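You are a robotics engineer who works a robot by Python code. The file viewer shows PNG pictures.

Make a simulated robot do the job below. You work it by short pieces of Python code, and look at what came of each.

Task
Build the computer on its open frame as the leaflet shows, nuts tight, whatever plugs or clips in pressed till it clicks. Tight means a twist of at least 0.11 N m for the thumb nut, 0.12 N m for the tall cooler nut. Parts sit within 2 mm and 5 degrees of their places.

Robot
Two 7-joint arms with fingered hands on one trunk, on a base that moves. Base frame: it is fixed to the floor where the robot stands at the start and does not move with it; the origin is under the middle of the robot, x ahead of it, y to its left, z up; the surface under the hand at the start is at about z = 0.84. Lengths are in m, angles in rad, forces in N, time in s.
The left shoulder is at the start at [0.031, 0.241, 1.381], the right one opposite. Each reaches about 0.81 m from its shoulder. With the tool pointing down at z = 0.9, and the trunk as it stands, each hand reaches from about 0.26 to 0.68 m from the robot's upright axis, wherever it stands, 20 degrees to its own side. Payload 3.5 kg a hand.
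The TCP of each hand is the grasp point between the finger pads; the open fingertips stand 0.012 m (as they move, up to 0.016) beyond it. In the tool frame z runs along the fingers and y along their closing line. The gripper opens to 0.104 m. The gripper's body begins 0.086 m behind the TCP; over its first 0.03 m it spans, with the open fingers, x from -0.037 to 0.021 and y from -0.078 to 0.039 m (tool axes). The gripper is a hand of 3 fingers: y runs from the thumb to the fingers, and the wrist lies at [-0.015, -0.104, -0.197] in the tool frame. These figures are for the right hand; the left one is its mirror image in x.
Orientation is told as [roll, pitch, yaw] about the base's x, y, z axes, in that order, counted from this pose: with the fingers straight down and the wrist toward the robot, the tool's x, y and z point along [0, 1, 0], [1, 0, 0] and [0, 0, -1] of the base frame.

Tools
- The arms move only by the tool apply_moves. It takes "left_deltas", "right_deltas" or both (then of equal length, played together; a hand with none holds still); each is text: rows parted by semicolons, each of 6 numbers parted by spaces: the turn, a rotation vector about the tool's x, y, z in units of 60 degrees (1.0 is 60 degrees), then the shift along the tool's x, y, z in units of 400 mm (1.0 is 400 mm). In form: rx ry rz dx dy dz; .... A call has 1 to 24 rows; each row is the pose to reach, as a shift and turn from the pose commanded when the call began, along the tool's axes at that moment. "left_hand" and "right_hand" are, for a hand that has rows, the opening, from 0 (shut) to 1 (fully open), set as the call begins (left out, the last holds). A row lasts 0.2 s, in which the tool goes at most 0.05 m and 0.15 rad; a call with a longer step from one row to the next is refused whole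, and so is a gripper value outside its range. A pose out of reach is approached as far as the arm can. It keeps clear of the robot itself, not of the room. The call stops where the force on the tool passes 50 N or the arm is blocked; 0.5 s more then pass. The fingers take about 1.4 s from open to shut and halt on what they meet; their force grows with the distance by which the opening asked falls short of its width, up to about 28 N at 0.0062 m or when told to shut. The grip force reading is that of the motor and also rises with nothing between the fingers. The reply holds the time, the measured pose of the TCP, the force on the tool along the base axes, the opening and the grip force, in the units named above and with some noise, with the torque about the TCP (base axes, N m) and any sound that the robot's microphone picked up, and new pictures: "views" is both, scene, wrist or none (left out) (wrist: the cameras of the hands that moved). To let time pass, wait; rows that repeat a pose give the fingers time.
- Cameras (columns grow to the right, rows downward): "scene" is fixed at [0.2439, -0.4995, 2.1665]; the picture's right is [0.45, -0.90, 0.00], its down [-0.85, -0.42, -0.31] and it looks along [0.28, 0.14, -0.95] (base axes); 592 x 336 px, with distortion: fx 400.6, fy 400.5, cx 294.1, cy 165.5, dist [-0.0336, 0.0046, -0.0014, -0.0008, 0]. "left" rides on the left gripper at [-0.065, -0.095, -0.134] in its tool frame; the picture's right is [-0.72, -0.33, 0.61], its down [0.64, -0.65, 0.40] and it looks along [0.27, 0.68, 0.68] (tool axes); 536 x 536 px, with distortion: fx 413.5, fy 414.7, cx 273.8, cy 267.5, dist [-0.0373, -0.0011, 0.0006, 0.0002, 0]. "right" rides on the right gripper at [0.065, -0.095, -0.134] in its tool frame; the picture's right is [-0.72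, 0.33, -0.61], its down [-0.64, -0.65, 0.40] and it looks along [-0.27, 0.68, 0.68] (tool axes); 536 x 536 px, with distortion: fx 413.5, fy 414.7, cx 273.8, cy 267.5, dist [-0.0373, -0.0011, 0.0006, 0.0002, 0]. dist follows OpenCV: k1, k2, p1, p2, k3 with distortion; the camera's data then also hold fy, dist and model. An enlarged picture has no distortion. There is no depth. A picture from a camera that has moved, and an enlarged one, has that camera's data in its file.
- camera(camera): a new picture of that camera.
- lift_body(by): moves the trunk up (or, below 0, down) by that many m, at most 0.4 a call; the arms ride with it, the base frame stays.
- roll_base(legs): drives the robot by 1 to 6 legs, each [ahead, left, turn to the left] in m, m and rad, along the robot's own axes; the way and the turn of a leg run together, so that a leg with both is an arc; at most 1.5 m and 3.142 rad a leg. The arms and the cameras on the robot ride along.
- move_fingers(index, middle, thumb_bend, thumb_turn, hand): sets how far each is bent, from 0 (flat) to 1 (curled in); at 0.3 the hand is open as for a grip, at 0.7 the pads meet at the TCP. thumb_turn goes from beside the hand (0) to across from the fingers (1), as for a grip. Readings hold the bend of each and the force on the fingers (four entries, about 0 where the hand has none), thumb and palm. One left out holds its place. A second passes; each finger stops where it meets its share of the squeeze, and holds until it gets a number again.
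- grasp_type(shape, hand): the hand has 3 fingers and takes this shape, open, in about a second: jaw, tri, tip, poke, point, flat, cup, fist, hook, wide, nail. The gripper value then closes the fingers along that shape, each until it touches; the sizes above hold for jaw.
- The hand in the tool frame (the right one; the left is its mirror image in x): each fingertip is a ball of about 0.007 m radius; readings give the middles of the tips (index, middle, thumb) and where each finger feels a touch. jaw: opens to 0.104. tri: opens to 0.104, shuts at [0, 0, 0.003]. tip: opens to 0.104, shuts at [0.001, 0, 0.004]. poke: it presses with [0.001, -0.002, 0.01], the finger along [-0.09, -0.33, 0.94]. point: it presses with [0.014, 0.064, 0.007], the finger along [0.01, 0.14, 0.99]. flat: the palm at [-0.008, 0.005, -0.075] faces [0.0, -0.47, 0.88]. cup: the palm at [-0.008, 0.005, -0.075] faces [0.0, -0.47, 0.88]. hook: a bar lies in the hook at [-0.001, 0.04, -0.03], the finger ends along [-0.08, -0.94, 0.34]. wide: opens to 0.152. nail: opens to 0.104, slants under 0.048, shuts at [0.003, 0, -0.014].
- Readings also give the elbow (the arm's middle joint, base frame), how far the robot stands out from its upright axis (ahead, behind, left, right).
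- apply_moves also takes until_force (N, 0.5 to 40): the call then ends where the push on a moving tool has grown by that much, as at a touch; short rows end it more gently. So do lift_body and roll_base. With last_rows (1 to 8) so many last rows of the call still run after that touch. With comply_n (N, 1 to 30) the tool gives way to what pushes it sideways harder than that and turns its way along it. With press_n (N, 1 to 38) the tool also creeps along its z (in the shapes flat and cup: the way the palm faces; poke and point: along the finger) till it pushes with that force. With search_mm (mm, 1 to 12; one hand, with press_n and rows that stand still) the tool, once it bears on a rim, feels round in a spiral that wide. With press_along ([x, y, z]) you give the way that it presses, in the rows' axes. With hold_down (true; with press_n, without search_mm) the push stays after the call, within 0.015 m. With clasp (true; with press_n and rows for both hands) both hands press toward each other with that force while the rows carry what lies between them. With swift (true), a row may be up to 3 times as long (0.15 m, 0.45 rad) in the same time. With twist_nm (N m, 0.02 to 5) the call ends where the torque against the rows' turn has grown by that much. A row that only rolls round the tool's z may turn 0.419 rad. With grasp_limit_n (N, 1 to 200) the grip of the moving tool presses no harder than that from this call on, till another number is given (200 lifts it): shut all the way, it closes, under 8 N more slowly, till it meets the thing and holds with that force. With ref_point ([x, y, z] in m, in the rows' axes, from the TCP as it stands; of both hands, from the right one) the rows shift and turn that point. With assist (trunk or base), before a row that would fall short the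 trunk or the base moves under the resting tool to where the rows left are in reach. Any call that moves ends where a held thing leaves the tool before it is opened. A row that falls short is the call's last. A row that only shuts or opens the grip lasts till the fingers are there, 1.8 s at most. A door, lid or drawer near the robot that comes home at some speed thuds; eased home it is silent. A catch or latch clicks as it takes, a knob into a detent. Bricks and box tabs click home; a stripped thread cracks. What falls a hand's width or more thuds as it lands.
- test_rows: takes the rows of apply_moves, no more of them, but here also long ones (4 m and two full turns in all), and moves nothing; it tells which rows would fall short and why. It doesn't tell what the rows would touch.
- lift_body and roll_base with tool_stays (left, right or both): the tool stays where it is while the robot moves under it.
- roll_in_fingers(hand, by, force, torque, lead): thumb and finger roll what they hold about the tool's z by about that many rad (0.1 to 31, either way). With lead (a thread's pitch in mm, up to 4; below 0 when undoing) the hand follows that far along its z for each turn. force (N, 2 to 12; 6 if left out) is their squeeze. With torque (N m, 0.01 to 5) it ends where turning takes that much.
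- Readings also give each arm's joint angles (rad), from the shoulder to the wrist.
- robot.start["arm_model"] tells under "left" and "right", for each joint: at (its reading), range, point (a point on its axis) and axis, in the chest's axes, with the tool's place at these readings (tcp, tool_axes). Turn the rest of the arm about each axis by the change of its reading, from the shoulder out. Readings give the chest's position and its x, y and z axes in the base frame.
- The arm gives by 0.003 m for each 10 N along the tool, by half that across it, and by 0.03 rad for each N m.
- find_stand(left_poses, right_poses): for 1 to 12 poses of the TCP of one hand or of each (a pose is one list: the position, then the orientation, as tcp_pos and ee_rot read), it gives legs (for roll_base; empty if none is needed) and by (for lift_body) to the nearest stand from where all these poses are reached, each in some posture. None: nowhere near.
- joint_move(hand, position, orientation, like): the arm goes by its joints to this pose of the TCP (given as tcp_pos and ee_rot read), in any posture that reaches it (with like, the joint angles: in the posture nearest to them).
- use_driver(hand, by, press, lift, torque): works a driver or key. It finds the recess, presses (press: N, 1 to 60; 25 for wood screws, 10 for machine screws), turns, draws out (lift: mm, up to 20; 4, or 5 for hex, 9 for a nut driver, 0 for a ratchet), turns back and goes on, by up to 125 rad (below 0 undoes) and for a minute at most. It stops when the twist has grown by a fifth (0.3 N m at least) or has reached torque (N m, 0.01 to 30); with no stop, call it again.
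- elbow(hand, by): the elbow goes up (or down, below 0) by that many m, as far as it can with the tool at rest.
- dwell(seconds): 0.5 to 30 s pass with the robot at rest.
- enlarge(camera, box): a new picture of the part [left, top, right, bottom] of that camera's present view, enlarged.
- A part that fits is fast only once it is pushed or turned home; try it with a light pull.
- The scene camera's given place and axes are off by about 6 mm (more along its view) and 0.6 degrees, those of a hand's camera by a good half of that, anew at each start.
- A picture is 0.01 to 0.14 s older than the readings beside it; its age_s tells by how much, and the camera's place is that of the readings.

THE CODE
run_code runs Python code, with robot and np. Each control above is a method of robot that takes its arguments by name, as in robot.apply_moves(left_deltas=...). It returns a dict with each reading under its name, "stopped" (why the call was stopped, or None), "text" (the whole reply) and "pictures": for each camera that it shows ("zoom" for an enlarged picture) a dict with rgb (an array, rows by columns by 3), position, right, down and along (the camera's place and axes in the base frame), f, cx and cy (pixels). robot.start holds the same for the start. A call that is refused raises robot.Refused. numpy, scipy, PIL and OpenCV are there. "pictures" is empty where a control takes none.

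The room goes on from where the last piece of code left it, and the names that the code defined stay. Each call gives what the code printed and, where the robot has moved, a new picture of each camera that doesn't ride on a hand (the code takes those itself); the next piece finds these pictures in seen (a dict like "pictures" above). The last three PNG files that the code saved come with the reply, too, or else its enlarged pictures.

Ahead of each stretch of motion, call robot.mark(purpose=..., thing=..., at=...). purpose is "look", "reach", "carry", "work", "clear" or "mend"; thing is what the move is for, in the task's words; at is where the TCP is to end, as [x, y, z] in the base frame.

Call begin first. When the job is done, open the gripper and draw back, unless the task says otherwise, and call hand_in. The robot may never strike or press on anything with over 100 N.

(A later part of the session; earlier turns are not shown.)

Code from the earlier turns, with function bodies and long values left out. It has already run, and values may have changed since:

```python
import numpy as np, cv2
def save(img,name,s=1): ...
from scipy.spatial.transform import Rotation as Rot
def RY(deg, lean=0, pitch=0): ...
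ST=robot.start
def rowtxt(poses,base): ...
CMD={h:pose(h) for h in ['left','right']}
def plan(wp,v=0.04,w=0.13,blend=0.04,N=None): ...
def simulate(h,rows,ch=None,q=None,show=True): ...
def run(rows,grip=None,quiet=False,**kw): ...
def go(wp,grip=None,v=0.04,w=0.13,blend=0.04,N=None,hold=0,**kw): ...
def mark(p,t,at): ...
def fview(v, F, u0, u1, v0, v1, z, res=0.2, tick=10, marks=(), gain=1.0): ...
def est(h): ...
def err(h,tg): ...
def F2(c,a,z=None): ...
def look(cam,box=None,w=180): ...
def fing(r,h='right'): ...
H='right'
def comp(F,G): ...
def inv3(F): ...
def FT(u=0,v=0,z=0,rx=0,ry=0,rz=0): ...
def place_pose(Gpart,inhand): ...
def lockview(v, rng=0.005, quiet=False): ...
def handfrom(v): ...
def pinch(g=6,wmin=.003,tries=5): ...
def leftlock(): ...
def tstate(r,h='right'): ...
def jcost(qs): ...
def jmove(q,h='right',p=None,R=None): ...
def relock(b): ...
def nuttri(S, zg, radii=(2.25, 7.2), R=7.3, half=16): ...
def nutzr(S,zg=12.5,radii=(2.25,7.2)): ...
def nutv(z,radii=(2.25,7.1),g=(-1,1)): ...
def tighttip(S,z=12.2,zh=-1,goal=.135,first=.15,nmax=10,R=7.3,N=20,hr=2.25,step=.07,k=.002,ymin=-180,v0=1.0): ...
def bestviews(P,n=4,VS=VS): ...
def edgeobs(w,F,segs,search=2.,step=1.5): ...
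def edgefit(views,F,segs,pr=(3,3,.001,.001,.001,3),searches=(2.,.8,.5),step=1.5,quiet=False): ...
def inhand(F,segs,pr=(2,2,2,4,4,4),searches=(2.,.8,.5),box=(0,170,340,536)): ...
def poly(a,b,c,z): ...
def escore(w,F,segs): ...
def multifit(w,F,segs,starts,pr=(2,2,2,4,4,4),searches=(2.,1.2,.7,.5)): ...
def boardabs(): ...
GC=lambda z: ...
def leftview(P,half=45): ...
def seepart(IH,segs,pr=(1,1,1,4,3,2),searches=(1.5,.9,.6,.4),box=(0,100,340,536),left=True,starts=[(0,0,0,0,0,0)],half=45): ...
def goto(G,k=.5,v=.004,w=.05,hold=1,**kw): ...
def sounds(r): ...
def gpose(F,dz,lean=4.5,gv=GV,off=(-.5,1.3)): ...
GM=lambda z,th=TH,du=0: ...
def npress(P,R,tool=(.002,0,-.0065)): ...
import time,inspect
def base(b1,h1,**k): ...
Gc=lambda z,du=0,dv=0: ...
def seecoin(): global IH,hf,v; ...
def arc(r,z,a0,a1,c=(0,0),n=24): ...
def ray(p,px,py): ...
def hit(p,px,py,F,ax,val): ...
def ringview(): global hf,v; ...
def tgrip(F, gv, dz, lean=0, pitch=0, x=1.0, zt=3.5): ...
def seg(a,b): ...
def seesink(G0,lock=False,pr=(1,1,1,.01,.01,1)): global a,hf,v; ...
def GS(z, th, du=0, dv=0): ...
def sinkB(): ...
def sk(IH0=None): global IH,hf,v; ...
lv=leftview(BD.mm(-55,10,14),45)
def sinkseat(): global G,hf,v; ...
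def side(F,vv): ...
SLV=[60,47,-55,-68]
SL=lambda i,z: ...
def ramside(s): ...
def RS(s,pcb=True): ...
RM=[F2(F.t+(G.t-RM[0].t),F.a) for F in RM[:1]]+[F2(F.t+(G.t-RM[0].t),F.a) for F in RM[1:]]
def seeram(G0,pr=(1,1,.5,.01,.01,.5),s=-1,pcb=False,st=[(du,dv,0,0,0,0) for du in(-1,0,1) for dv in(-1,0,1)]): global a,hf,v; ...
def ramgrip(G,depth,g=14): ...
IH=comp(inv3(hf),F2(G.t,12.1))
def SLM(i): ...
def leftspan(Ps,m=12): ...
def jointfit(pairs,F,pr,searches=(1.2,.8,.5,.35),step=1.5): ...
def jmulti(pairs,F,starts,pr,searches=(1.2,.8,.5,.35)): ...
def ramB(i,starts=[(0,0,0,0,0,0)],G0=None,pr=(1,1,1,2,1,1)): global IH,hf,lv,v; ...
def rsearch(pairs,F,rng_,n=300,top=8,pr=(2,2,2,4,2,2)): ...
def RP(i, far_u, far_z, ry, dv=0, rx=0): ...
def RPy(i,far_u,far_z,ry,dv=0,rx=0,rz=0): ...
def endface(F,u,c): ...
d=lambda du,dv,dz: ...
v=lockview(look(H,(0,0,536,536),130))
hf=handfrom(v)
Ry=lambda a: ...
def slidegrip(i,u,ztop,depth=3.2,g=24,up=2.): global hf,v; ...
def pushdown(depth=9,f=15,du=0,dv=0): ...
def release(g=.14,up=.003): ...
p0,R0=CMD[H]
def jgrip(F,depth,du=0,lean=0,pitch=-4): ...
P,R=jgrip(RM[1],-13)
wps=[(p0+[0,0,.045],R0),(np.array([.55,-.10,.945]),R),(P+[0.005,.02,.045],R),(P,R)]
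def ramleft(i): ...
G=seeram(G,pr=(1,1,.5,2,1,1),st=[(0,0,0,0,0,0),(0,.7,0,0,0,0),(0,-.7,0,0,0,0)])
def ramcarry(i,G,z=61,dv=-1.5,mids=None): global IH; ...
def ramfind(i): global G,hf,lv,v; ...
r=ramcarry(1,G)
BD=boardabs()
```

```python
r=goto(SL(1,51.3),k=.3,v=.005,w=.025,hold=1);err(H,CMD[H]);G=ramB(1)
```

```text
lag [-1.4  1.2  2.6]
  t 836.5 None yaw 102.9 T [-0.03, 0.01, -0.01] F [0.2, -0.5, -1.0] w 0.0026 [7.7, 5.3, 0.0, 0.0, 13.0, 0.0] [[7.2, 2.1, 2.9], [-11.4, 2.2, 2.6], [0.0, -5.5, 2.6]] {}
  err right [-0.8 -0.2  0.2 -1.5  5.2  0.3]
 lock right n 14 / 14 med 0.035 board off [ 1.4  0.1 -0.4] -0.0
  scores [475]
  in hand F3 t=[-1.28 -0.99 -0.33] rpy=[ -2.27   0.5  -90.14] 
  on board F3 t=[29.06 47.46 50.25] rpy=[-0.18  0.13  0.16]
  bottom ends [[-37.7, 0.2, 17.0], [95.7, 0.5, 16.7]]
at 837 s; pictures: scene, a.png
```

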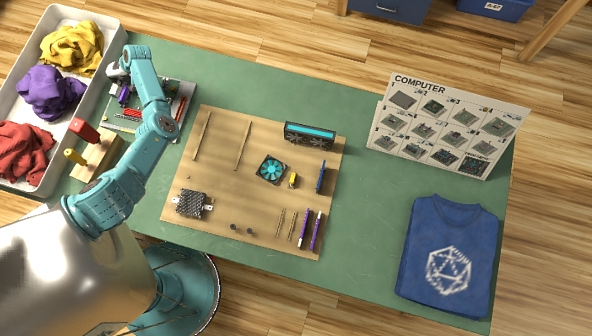

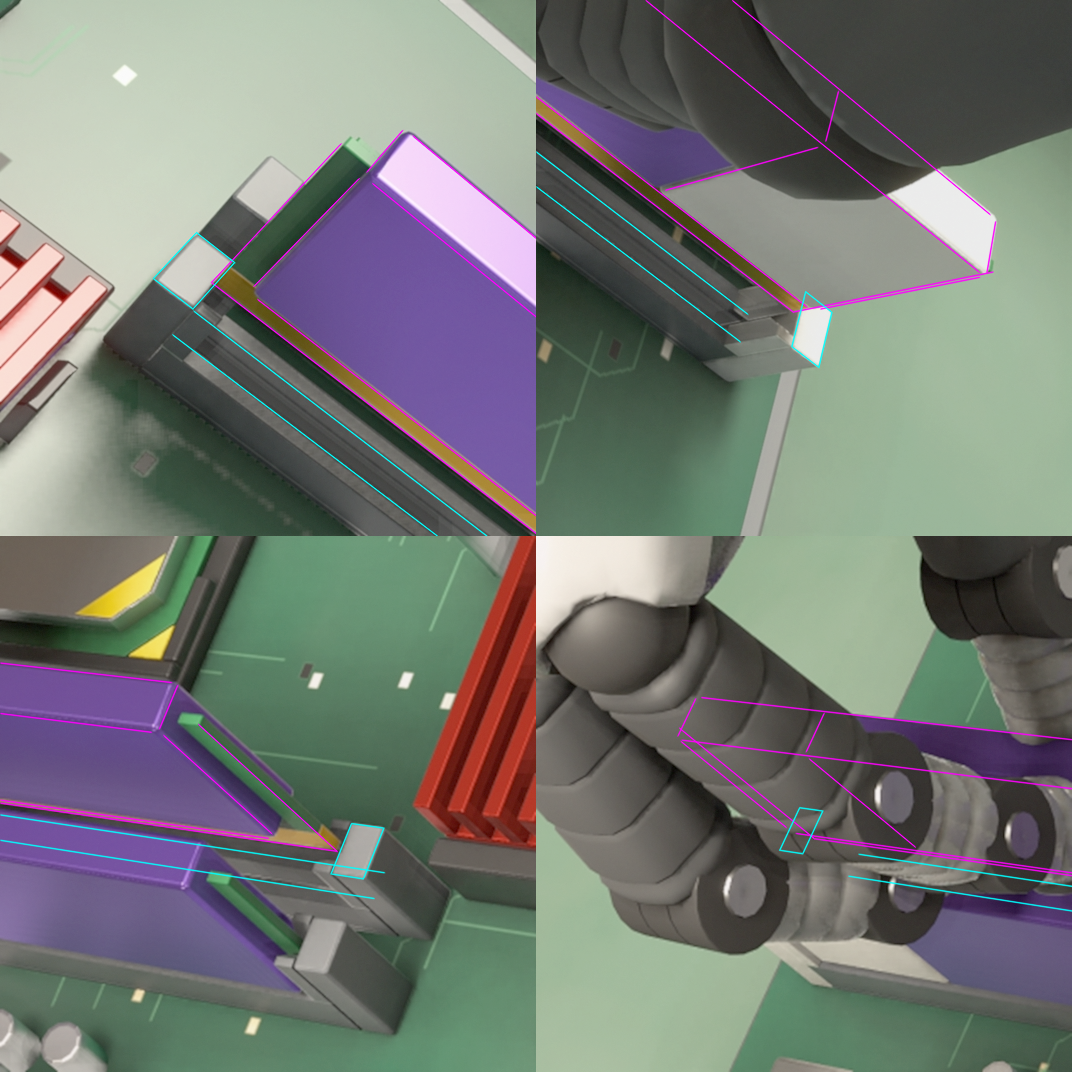

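```python
p,R=CMD[H];r=run({H:[(p+d(.85,-.4,0),R)]*2},quiet=True);tstate(r);G=ramB(1)
```

```text
t 837.0 None yaw 102.9 T [0.0, 0.0, -0.02] F [-0.3, 0.0, -1.3] w 0.0026 [7.6, 5.2, 0.0, 0.0, 12.9, 0.1] [[6.5, 1.3, 2.9], [-10.7, 1.9, 3.1], [-0.4, -5.2, 2.9]] {}
 lock right n 14 / 14 med 0.022 board off [1.1 0.9 0.4] -0.04
  scores [442]
  in hand F3 t=[-1.3  -1.01 -0.37] rpy=[ -2.12   0.57 -90.11] 
  on board F3 t=[29.65 45.77 50.26] rpy=[-0.03  0.13  0.16]
  bottom ends [[-37.1, -1.4, 17.0], [96.2, -1.1, 16.7]]
at 837 s; pictures: scene, a.png
```

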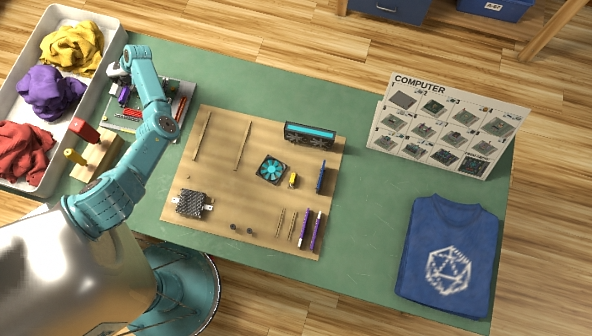

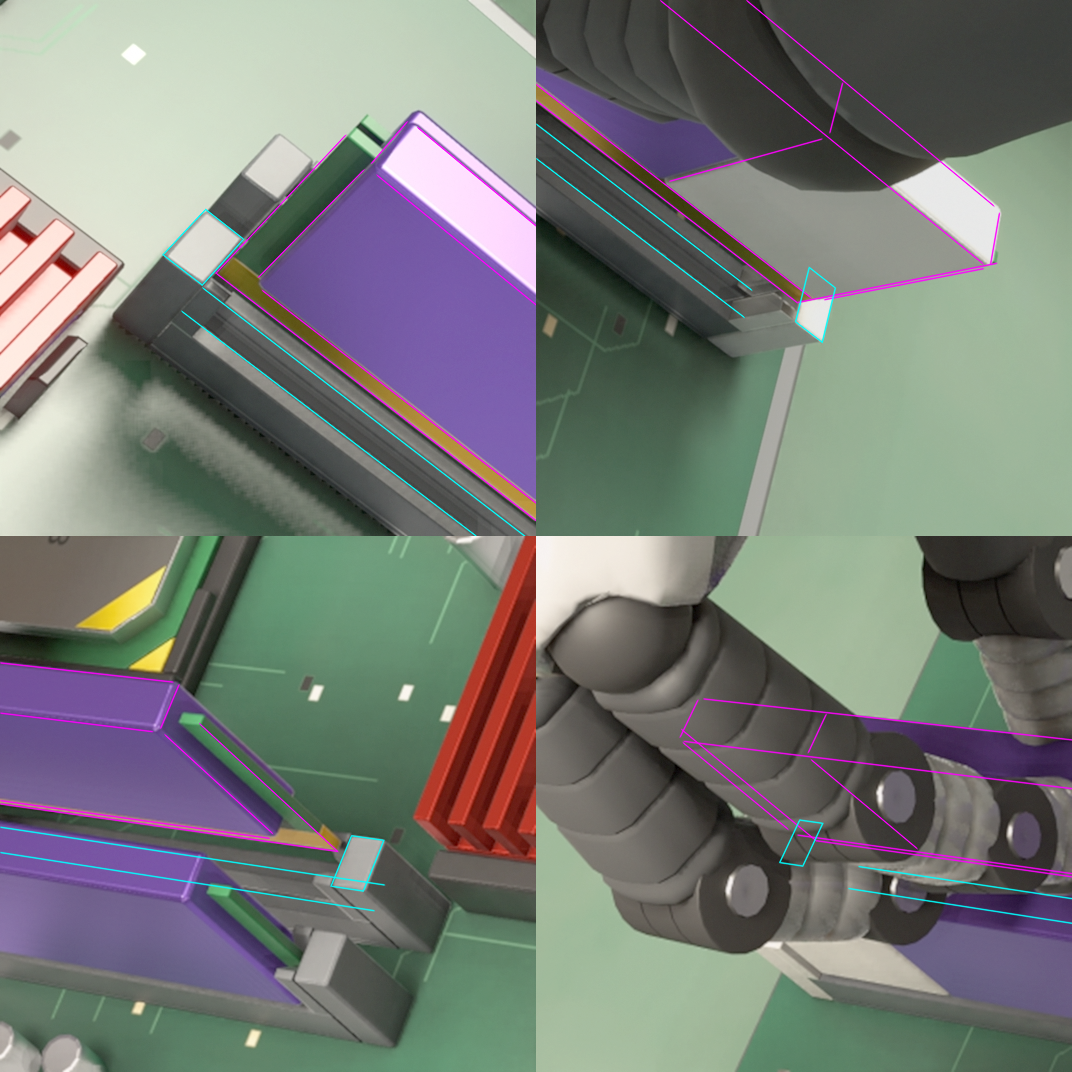

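```python
p,R=CMD[H];r=run({H:[(p+d(.1,.7,0),R),(p+d(.1,.7,-1.5),R),(p+d(.1,.7,-3),R),(p+d(.1,.7,-3),R)]},until_force=2.5,quiet=True);tstate(r);G=ramB(1,starts=[(0,0,0,0,ry,0) for ry in(0,-1.5,1.5)])
```

```text
t 838.2 None yaw 102.9 T [0.03, -0.01, 0.02] F [0.7, 0.7, 0.6] w 0.0017 [8.2, 5.2, 0.0, 0.1, 13.5, 0.0] [[4.7, 2.3, 3.1], [-11.0, 1.6, 3.1], [-0.2, -5.3, 2.8]] {}
 lock right n 14 / 14 med 0.035 board off [1.5 0.6 0. ] -0.02
  scores [475, 426, 410]
  in hand F3 t=[-1.63 -1.61 -0.27] rpy=[ -1.35   0.24 -91.03] 
  on board F3 t=[29.98 46.4  48.4 ] rpy=[ 0.76 -0.11 -0.72]
  bottom ends [[-36.6, 0.7, 14.9], [96.7, -1.0, 15.1]]
at 838 s; pictures: scene, a.png
```

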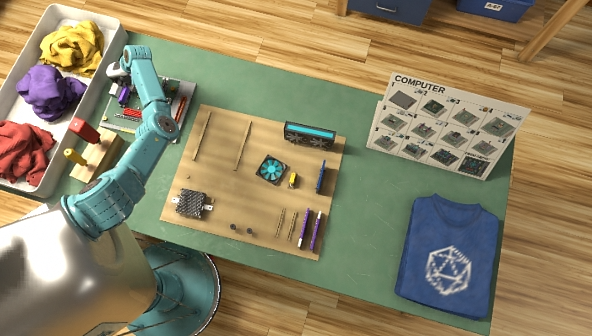

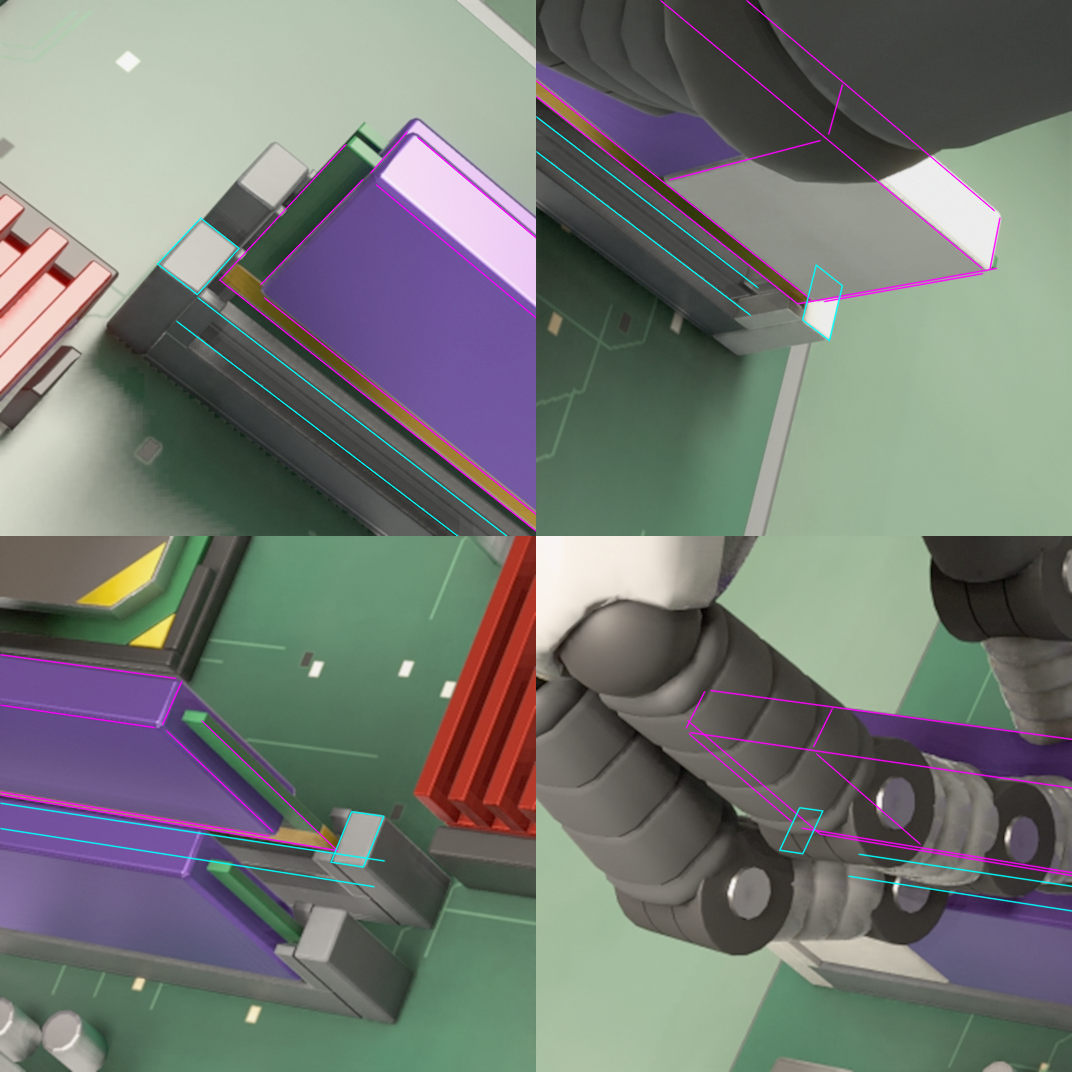

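```python
p,R=CMD[H];Rz=lambda a:Rot.from_euler('z',a,degrees=True).as_matrix()
r=run({H:[(p+d(0,.3,-1.5*k),Rz(.5)@R) for k in(1,2,3,3.6,3.6)]},until_force=5,quiet=True);tstate(r);G=ramB(1,starts=[(0,0,0,0,ry,.5) for ry in(0,-1.5,1.5)]);print(comp(inv3(BD),hf))
```

```text
t 839.4 None yaw 103.6 T [-0.01, 0.0, -0.02] F [0.1, -1.0, 3.8] w 0.0025 [10.7, 5.2, 0.0, 0.0, 14.4, 0.0] [[5.0, 3.1, 4.0], [-10.3, 1.7, 3.1], [0.1, -4.5, 2.6]] {}
 lock right n 14 / 14 med 0.022 board off [ 1.8 -0.5 -0.2] -0.06
  scores [431, 414, 399]
  in hand F3 t=[-1.84 -1.47  0.3 ] rpy=[ -0.68   1.12 -91.05] 
  on board F3 t=[30.3  46.04 45.47] rpy=[ 1.53  0.68 -0.21]
  bottom ends [[-36.8, 0.2, 12.9], [96.6, -0.3, 11.3]]
F3 t=[28.81 47.87 45.23] rpy=[-0.49 -2.21 90.82]
at 839 s; pictures: scene, a.png
```

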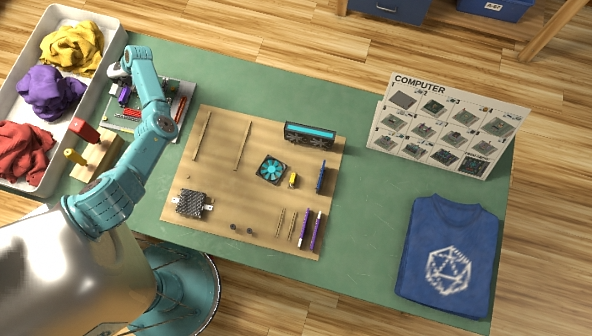

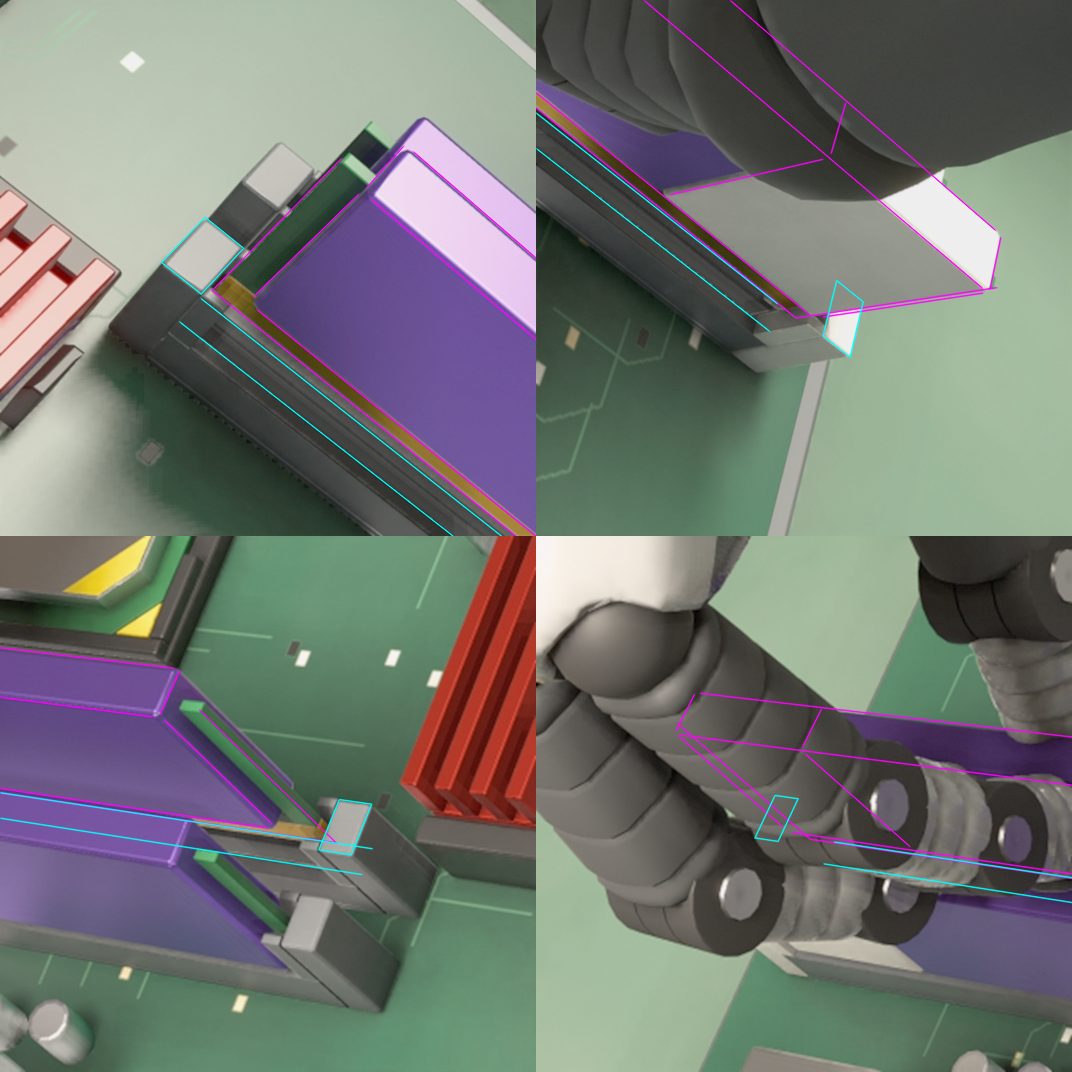

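```python
p,R=CMD[H];r=run({H:[(p+d(0,0,1.5),R)]*2},grip={H:.11},grasp_limit_n=200,quiet=True);tstate(r);fing(r)
G=ramB(1,G0=SL(1,36),starts=[(.55*ry,0,dz,0,ry,0) for dz,ry in((0,0),(3,0),(6,0),(9,.7),(5,3.5),(4,2))],pr=(1.5,1.5,1.5,3,2,1));print(comp(inv3(BD),hf))
```

```text
t 840.3 None yaw 103.5 T [0.0, -0.02, -0.03] F [1.4, -1.8, 2.0] w 0.0096 [1.0, 0.8, 0.0, 0.0, 0.0, 0.1] [[0.9, 10.2, 9.9], [-9.0, 9.9, 9.4], None] {}
    [0.7, 0.7, 0.66, 1.0] [[0.0064, 0.0075, 0.0019], [-0.0111, 0.0087, 0.0025], [-0.0001, -0.0137, 0.0027]] [1.0, 0.8, 0.0, 0.0, 0.0, 0.1] [[0.0009, 0.0102, 0.0099], [-0.009, 0.0099, 0.0094], None]
 lock right n 14 / 14 med 0.032 board off [ 0.6  0.1 -0.4] 0.06
  scores [390, 369, 307, 302, 297, 275]
  in hand F3 t=[ 0.39 -1.7  -5.09] rpy=[ -5.02   0.92 -90.51] 
  on board F3 t=[30.33 47.53 40.12] rpy=[-3.01  0.56  0.29]
  bottom ends [[-36.7, -1.6, 7.4], [96.7, -0.9, 6.1]]
F3 t=[28.6  46.94 45.18] rpy=[-0.38 -2.   90.78]
at 841 s; pictures: scene, a.png
```

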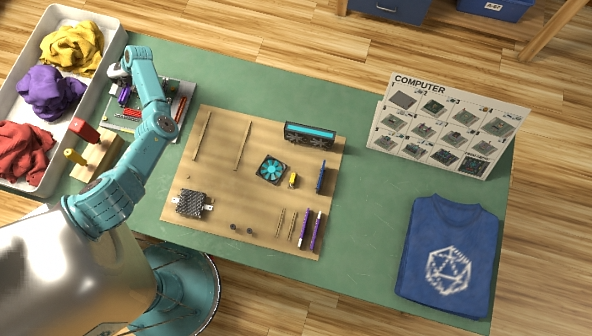

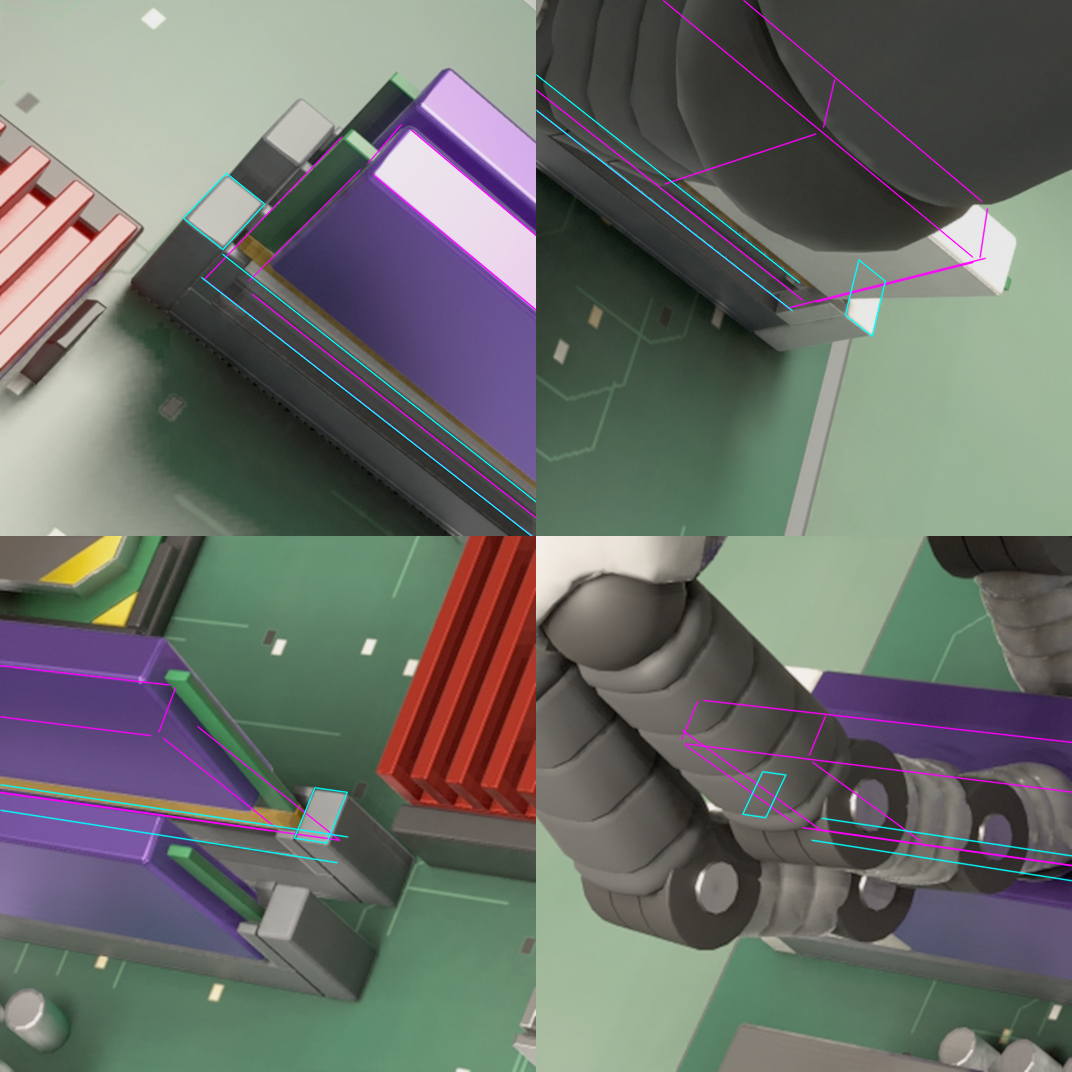

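```python
def RQ(i,zb,rx=0,ry=0): return comp(comp(BD,FT(30,SLV[i],zb,rx=rx,ry=ry)),FT(0,0,33.4))
best_=None
R_=[]
for zb in(9,11,12.5):
    for rx in(6,9,12):
        for ry in(0,1.2):
            G_=jointfit([(v,RS(-1)),(lv,RS(1))],RQ(1,zb,rx,ry),(1.5,1.5,1.5,3,2,1),(1.5,.8,.4),step=3);R_.append((escore(v,G_,RS(-1))+escore(lv,G_,RS(1)),G_))
R_.sort(key=lambda a:-a[0]);print([round(a[0]) for a in R_]);G=ramB(1,G0=R_[0][1])
```

```text
[510, 505, 505, 492, 482, 419, 407, 393, 366, 362, 359, 357, 332, 317, 273, 272, 266, 263]
 lock right n 14 / 14 med 0.031 board off [ 0.5 -0.1 -0.3] 0.05
  scores [511]
  in hand F3 t=[-3.86 -1.71 -0.25] rpy=[  5.37   1.32 -90.77] 
  on board F3 t=[30.36 43.11 44.81] rpy=[7.38 0.96 0.05]
  bottom ends [[-36.9, 0.3, 12.8], [96.5, 0.5, 10.6]]
at 841 s; pictures: a.png
```

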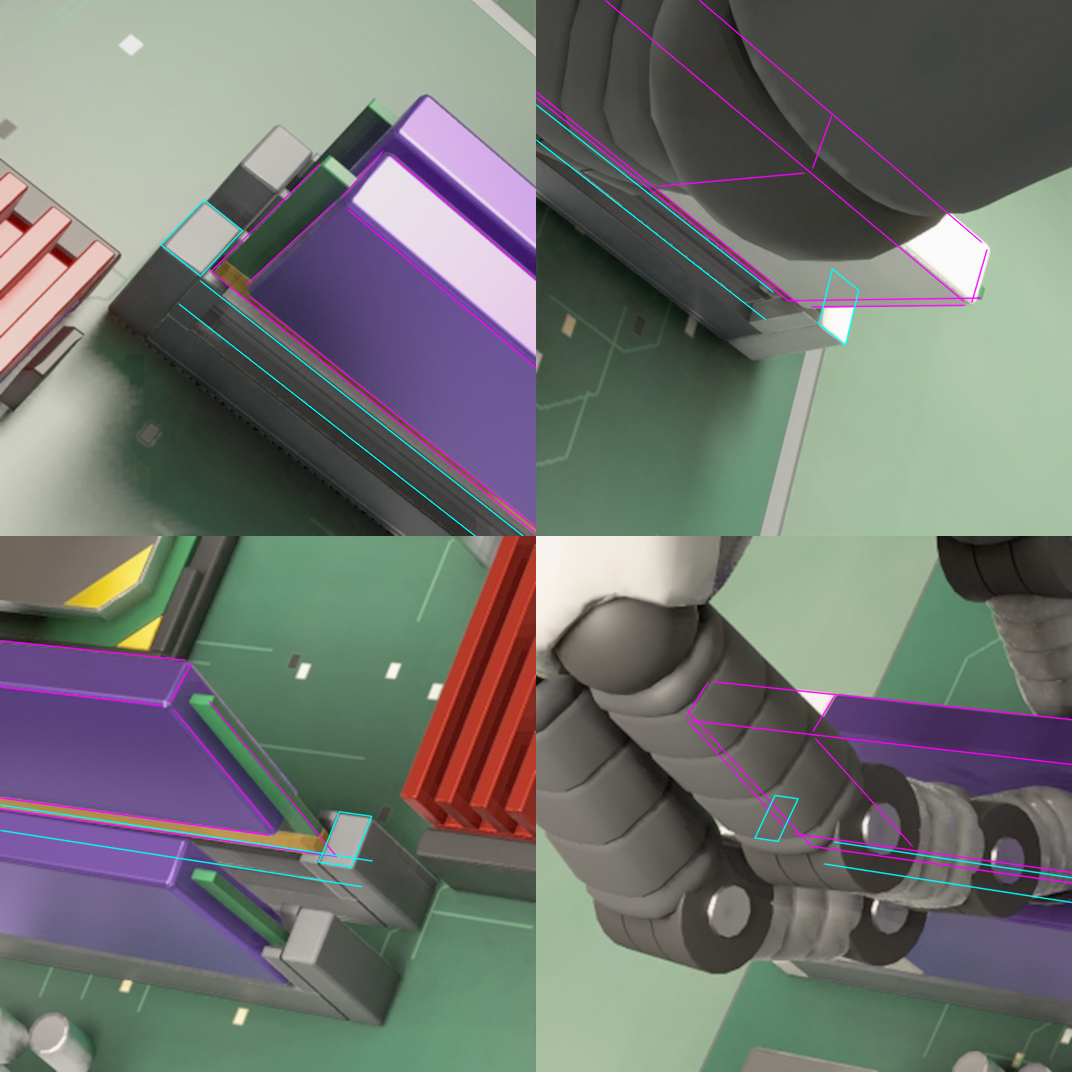

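```python
p,R=CMD[H];lag=est(H)[0]-p;print(lag)
r=run({H:[(p+d(0,.9,5.0),R)]*2},quiet=True);tstate(r);fing(r)
r,ok=pinch(7,.0003)
def ramseek(i,cands,pr=(1.5,1.5,1.5,3,2,1)):
    global v,hf,lv
    v=lockview(look(H,(0,0,536,536),130));hf=handfrom(v);lv=leftspan([SL(i,42).mm(u,0,z) for u in(-70,72) for z in(8,-45)]);R_=[]
    for c in cands:
        G_=jointfit([(v,RS(-1)),(lv,RS(1))],RQ(i,*c),pr,(1.5,.8,.4),step=3);R_.append((escore(v,G_,RS(-1))+escore(lv,G_,RS(1)),G_))
    R_.sort(key=lambda a:-a[0]);print([round(a[0]) for a in R_[:8]]);G=ramB(i,G0=R_[0][1]);print(' hand',comp(inv3(BD),hf));return G
G=ramseek(1,[(zb,rx,ry) for zb in(5,7,9,11.5) for rx in(0,3) for ry in(0,1.5)])
```

```text
[-0.0011 -0.0021  0.0025]
  t 841.2 None yaw 103.5 T [-0.02, 0.0, 0.02] F [0.0, 0.6, -0.2] w 0.0123 [0.1, 0.1, 0.0, 0.0, 0.0, 0.0] [] {}
    [0.66, 0.66, 0.65, 1.0] [[0.0062, 0.0117, 0.0039], [-0.0119, 0.0121, 0.0041], [-0.0001, -0.0137, 0.0027]] [0.1, 0.1, 0.0, 0.0, 0.0, 0.0] None
t 842.7 stopped None {}
  right [0.6272 0.3416 0.912 ] [ -0.4  -2.1 103.5] F [0.6, 0.5, 1.4] T [0.01, 0.04, -0.02] w 0.0017 g 7.6 el [0.4756, 0.0331, 1.128]
    [0.69, 0.7, 0.68, 1.0] [[0.0065, 0.0067, 0.004], [-0.0113, 0.0068, 0.0039], [-0.0005, -0.0116, 0.0028]] [5.7, 1.5, 0.1, 0.0, 7.2, 0.1] [[0.0058, 0.0021, 0.0041], [-0.0113, 0.0017, 0.0033], [0.0005, -0.005, 0.0032]]
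 lock right n 14 / 14 med 0.042 board off [ 1.3  1.1 -0.6] -0.03
[487, 473, 463, 410, 376, 345, 342, 334]
 lock right n 14 / 14 med 0.042 board off [ 1.3  1.1 -0.6] -0.03
  scores [479]
  in hand F3 t=[-2.44 -2.03 -3.92] rpy=[ -1.22   1.23 -90.86] 
  on board F3 t=[30.35 46.58 45.49] rpy=[ 0.92  0.88 -0.07]
  bottom ends [[-36.8, 0.2, 13.1], [96.5, 0.0, 11.1]]
 hand F3 t=[28.26 48.84 49.49] rpy=[-0.38 -2.13 90.76]
at 843 s; pictures: scene, a.png
```

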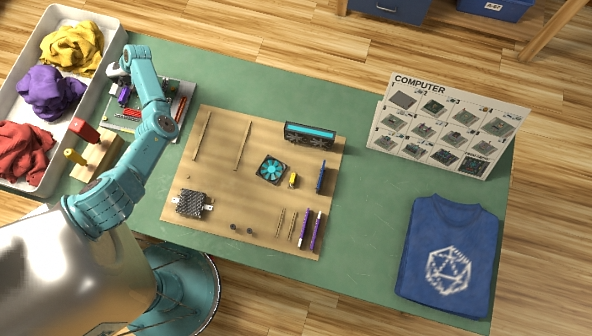

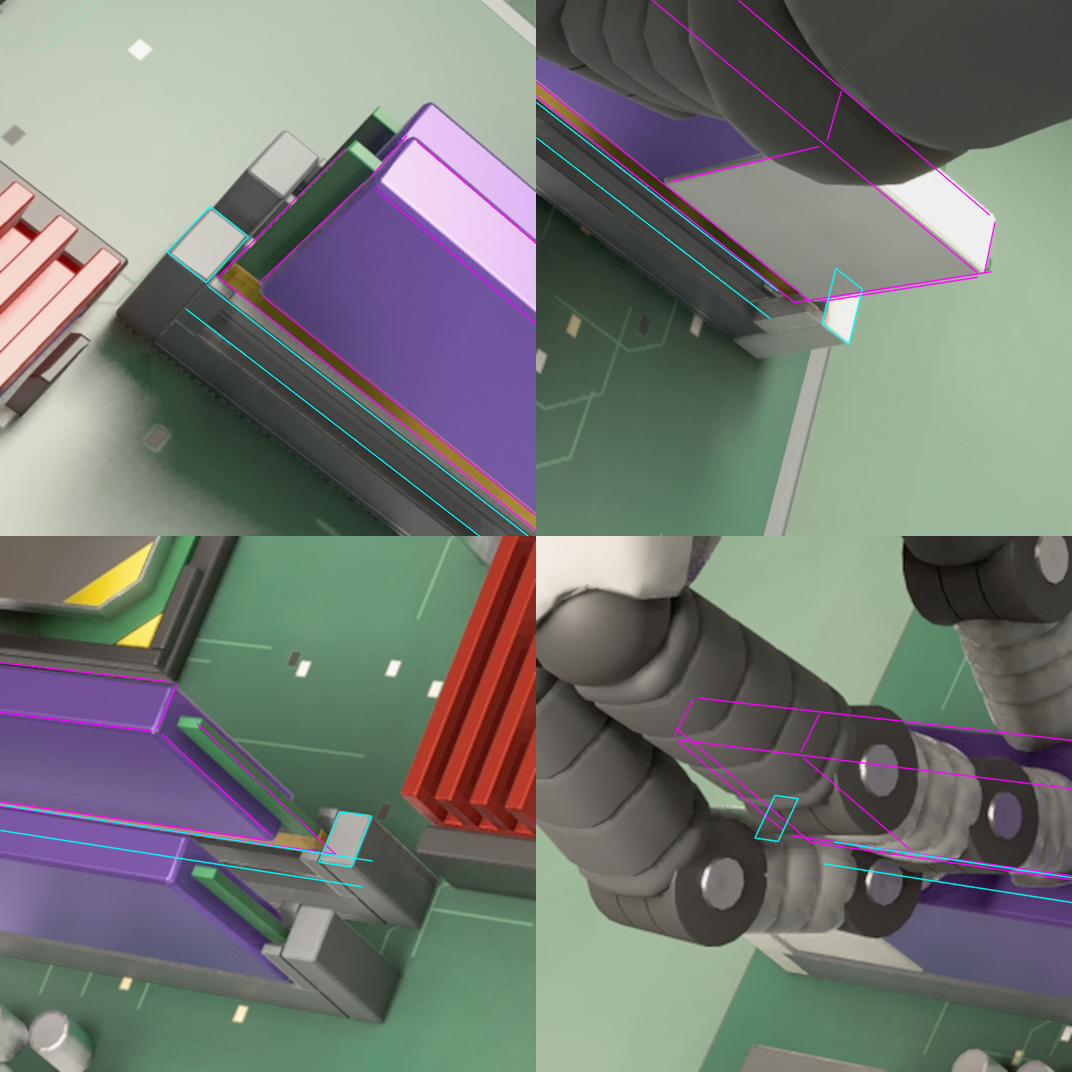

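```python
p,R=CMD[H]
r=run({H:[(p+d(-.1,.2,-1.5*k),R) for k in(1,2,3,3.6,3.6)]},until_force=4,quiet=True);tstate(r)
G=ramseek(1,[(zb,0,ry) for zb in(3,5.5,8,10) for ry in(0,1.5)])
```

```text
t 844.1 stopped in row 4 (right hand): the force on the tool changed by as much as was asked; the commanded pose now lies on the row's line, as far along as the tool got yaw 103.5 T [0.02, -0.04, -0.01] F [0.0, 0.4, 1.0] w 0.0017 [5.7, 1.8, 0.1, 0.1, 7.4, 0.1] [[6.1, 1.9, 4.3], [-10.6, 2.4, 2.4], [0.5, -5.2, 2.8]] {}
 lock right n 13 / 13 med 0.024 board off [ 0.9  0.6 -1.9] -0.13
[502, 464, 444, 349, 327, 326, 290, 290]
 lock right n 13 / 13 med 0.023 board off [ 0.9  0.6 -1.9] -0.13
  scores [510]
  in hand F3 t=[-2.21 -2.05 -3.89] rpy=[ -2.29   0.07 -90.58] 
  on board F3 t=[29.67 47.   43.92] rpy=[-0.22 -0.36  0.16]
  bottom ends [[-36.8, -0.3, 10.1], [96.6, 0.1, 10.9]]
 hand F3 t=[27.57 49.04 47.87] rpy=[-0.45 -2.07 90.75]
at 844 s; pictures: scene, a.png
```

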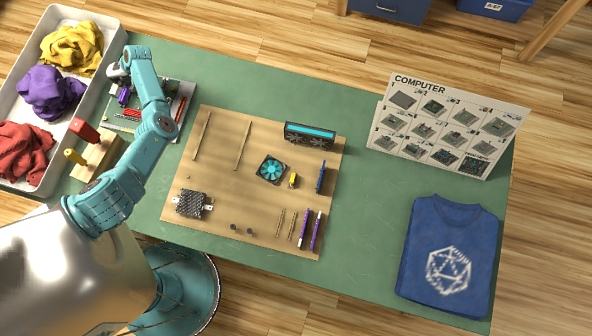

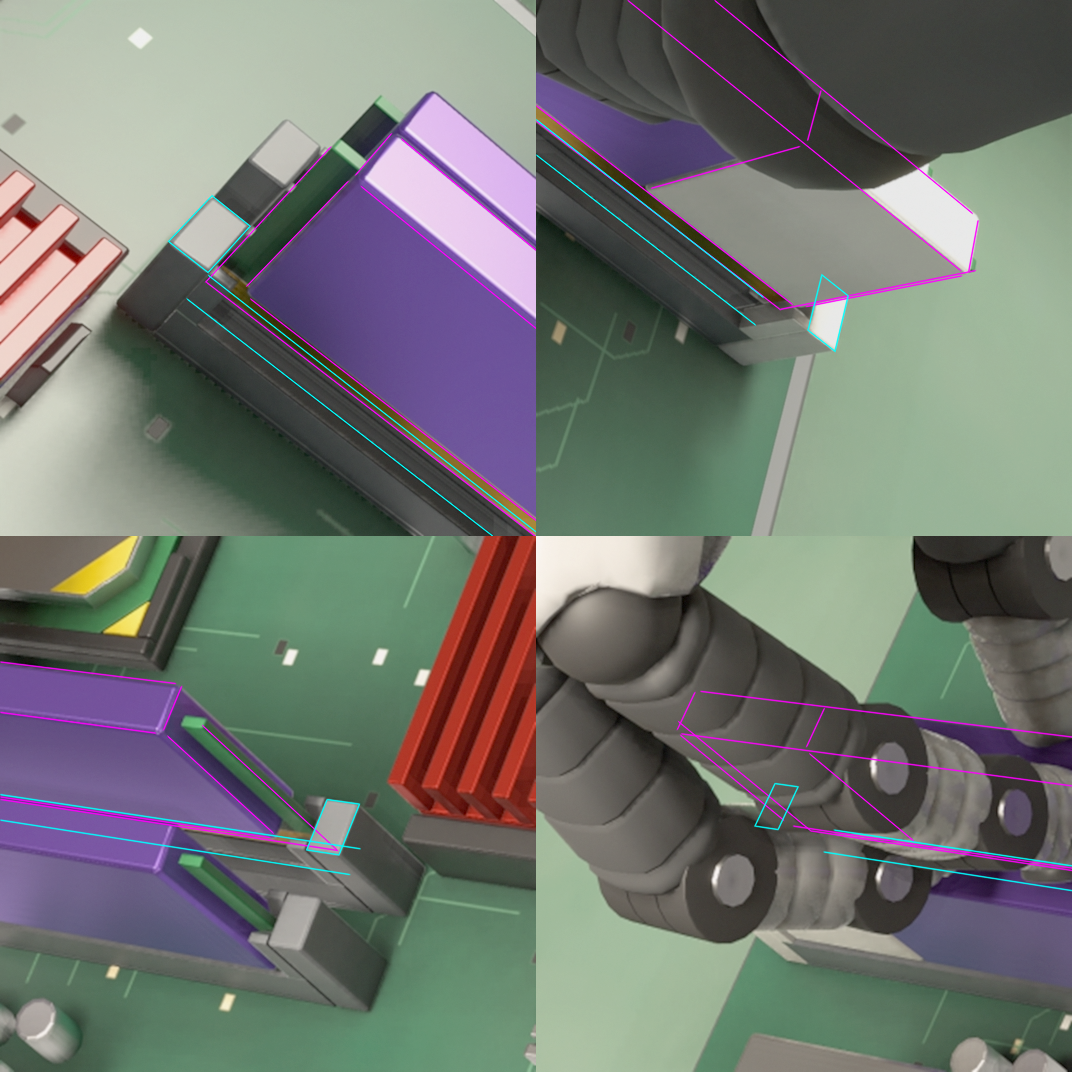

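```python
print(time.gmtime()[3:5],ST['time'],ST['right_finger forces'])
mark('work','RAM stick',BD.mm(29,48,45))
r,ok=pinch(20,.0003);r=pushdown(7.2,16,0,0);print(sounds(r))
G=ramseek(1,[(zb,0,ry) for zb in(2.5,5,7.5,10) for ry in(-1.5,0,1.5)])
```

```text
(11, 0) 844.1 [5.7, 1.8, 0.1, 0.1, 7.4, 0.1]
t 844.7 stopped None {}
  right [0.6267 0.3415 0.9089] [ -0.4  -2.1 103.5] F [0.5, 1.0, 0.4] T [0.01, 0.04, -0.03] w 0.0014 g 20.3 el [0.4756, 0.0331, 1.128]
    [0.69, 0.7, 0.68, 1.0] [[0.0048, 0.006, 0.0041], [-0.0113, 0.0068, 0.0039], [0.0, -0.0086, 0.0027]] [14.0, 5.5, 0.0, 0.1, 18.0, 0.0] [[0.0053, 0.0038, 0.0055], [-0.0102, 0.0019, 0.0037], [0.0005, -0.0043, 0.0026]]
  t 845.8 None yaw 103.5 T [0.0, 0.09, 0.0] F [-4.6, -2.7, 12.2] w 0.0009 [24.1, 5.0, 0.0, 0.0, 21.8, 0.1] [[5.1, 4.1, 7.0], [-10.1, 0.8, 3.8], [-0.4, -4.7, 2.5]] {}
[]
 lock right n 13 / 13 med 0.025 board off [-0.5  1.  -1. ] 0.03
[484, 482, 468, 401, 380, 380, 375, 374]
 lock right n 13 / 13 med 0.025 board off [-0.5  1.  -1. ] 0.03
  scores [467]
  in hand F3 t=[-2.1  -2.8  -3.91] rpy=[ -4.9   -0.04 -90.71] 
  on board F3 t=[29.77 48.48 43.51] rpy=[-2.46 -0.39  0.11]
  bottom ends [[-36.7, -0.1, 9.7], [96.7, 0.2, 10.6]]
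 hand F3 t=[26.92 50.38 47.49] rpy=[-0.38 -2.43 90.84]
at 846 s; pictures: scene, a.png
```

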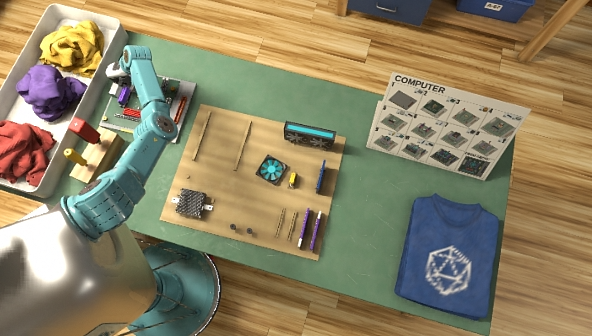

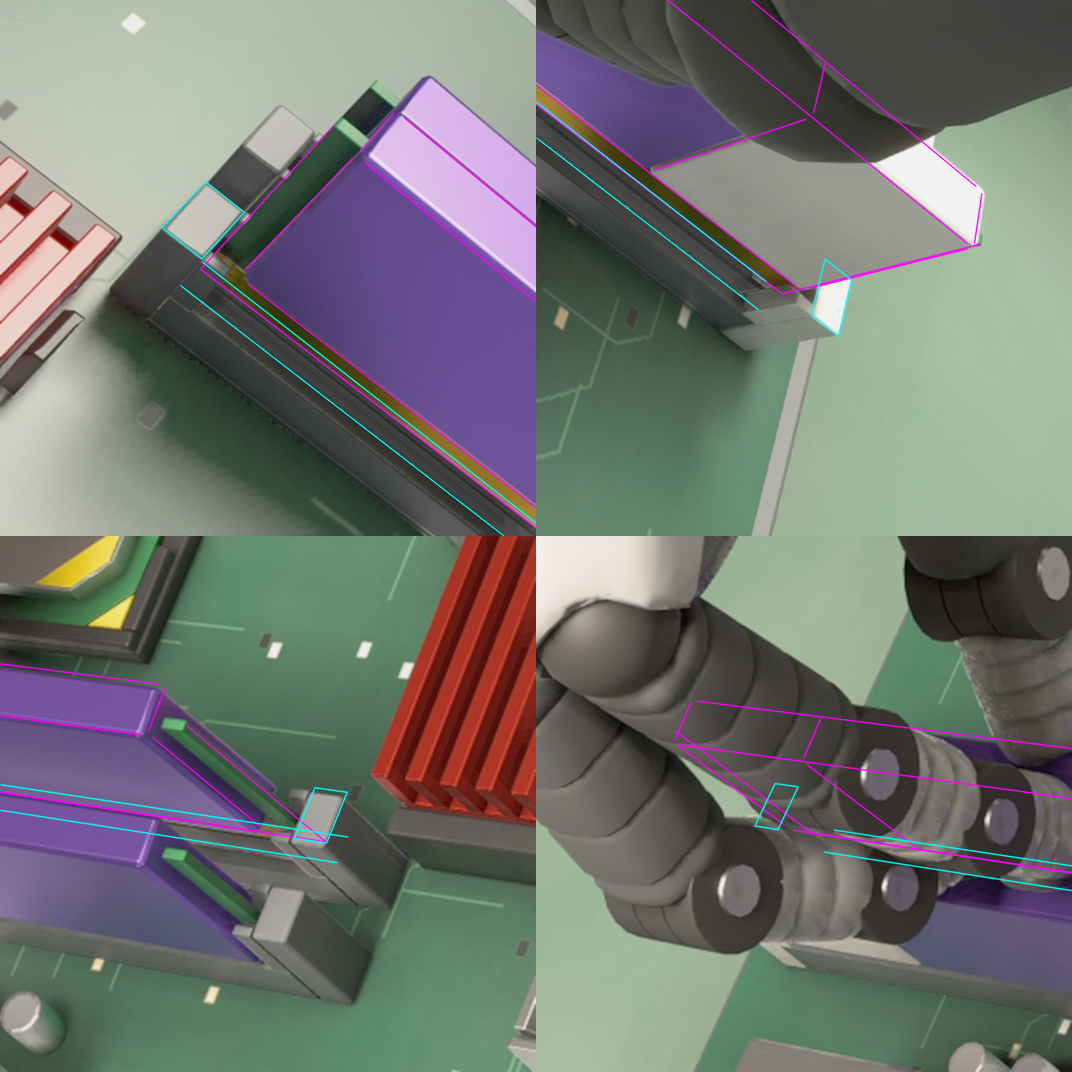

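```python
p,R=CMD[H];lag=est(H)[0]-p;print(lag)
r=run({H:[(p+d(0,-.5,6.3),R)]*3},quiet=True);tstate(r)
G=ramseek(1,[(zb,0,ry) for zb in(10,11.5) for ry in(-.5,.5)])
```

```text
[-0.0024  0.0012  0.0075]
  t 846.5 None yaw 103.6 T [0.05, 0.03, 0.01] F [-5.5, 0.3, 3.1] w 0.0008 [15.2, 6.0, 0.0, 0.1, 19.7, 0.1] [[3.9, 1.7, 4.5], [-9.5, 1.8, 2.6], [-0.8, -4.3, 2.5]] {}
 lock right n 13 / 13 med 0.030 board off [-0.   1.4  0.7] 0.02
[455, 453, 445, 439]
 lock right n 13 / 13 med 0.028 board off [-0.   1.4  0.7] 0.02
  scores [463]
  in hand F3 t=[-1.71 -2.59 -3.9 ] rpy=[ -4.32  -0.21 -90.83] 
  on board F3 t=[29.8  48.07 43.82] rpy=[-2.09 -0.45  0.03]
  bottom ends [[-36.6, -0.2, 9.9], [96.7, -0.1, 11.0]]
 hand F3 t=[27.17 49.59 47.77] rpy=[-0.27 -2.23 90.87]
at 847 s; pictures: scene, a.png
```

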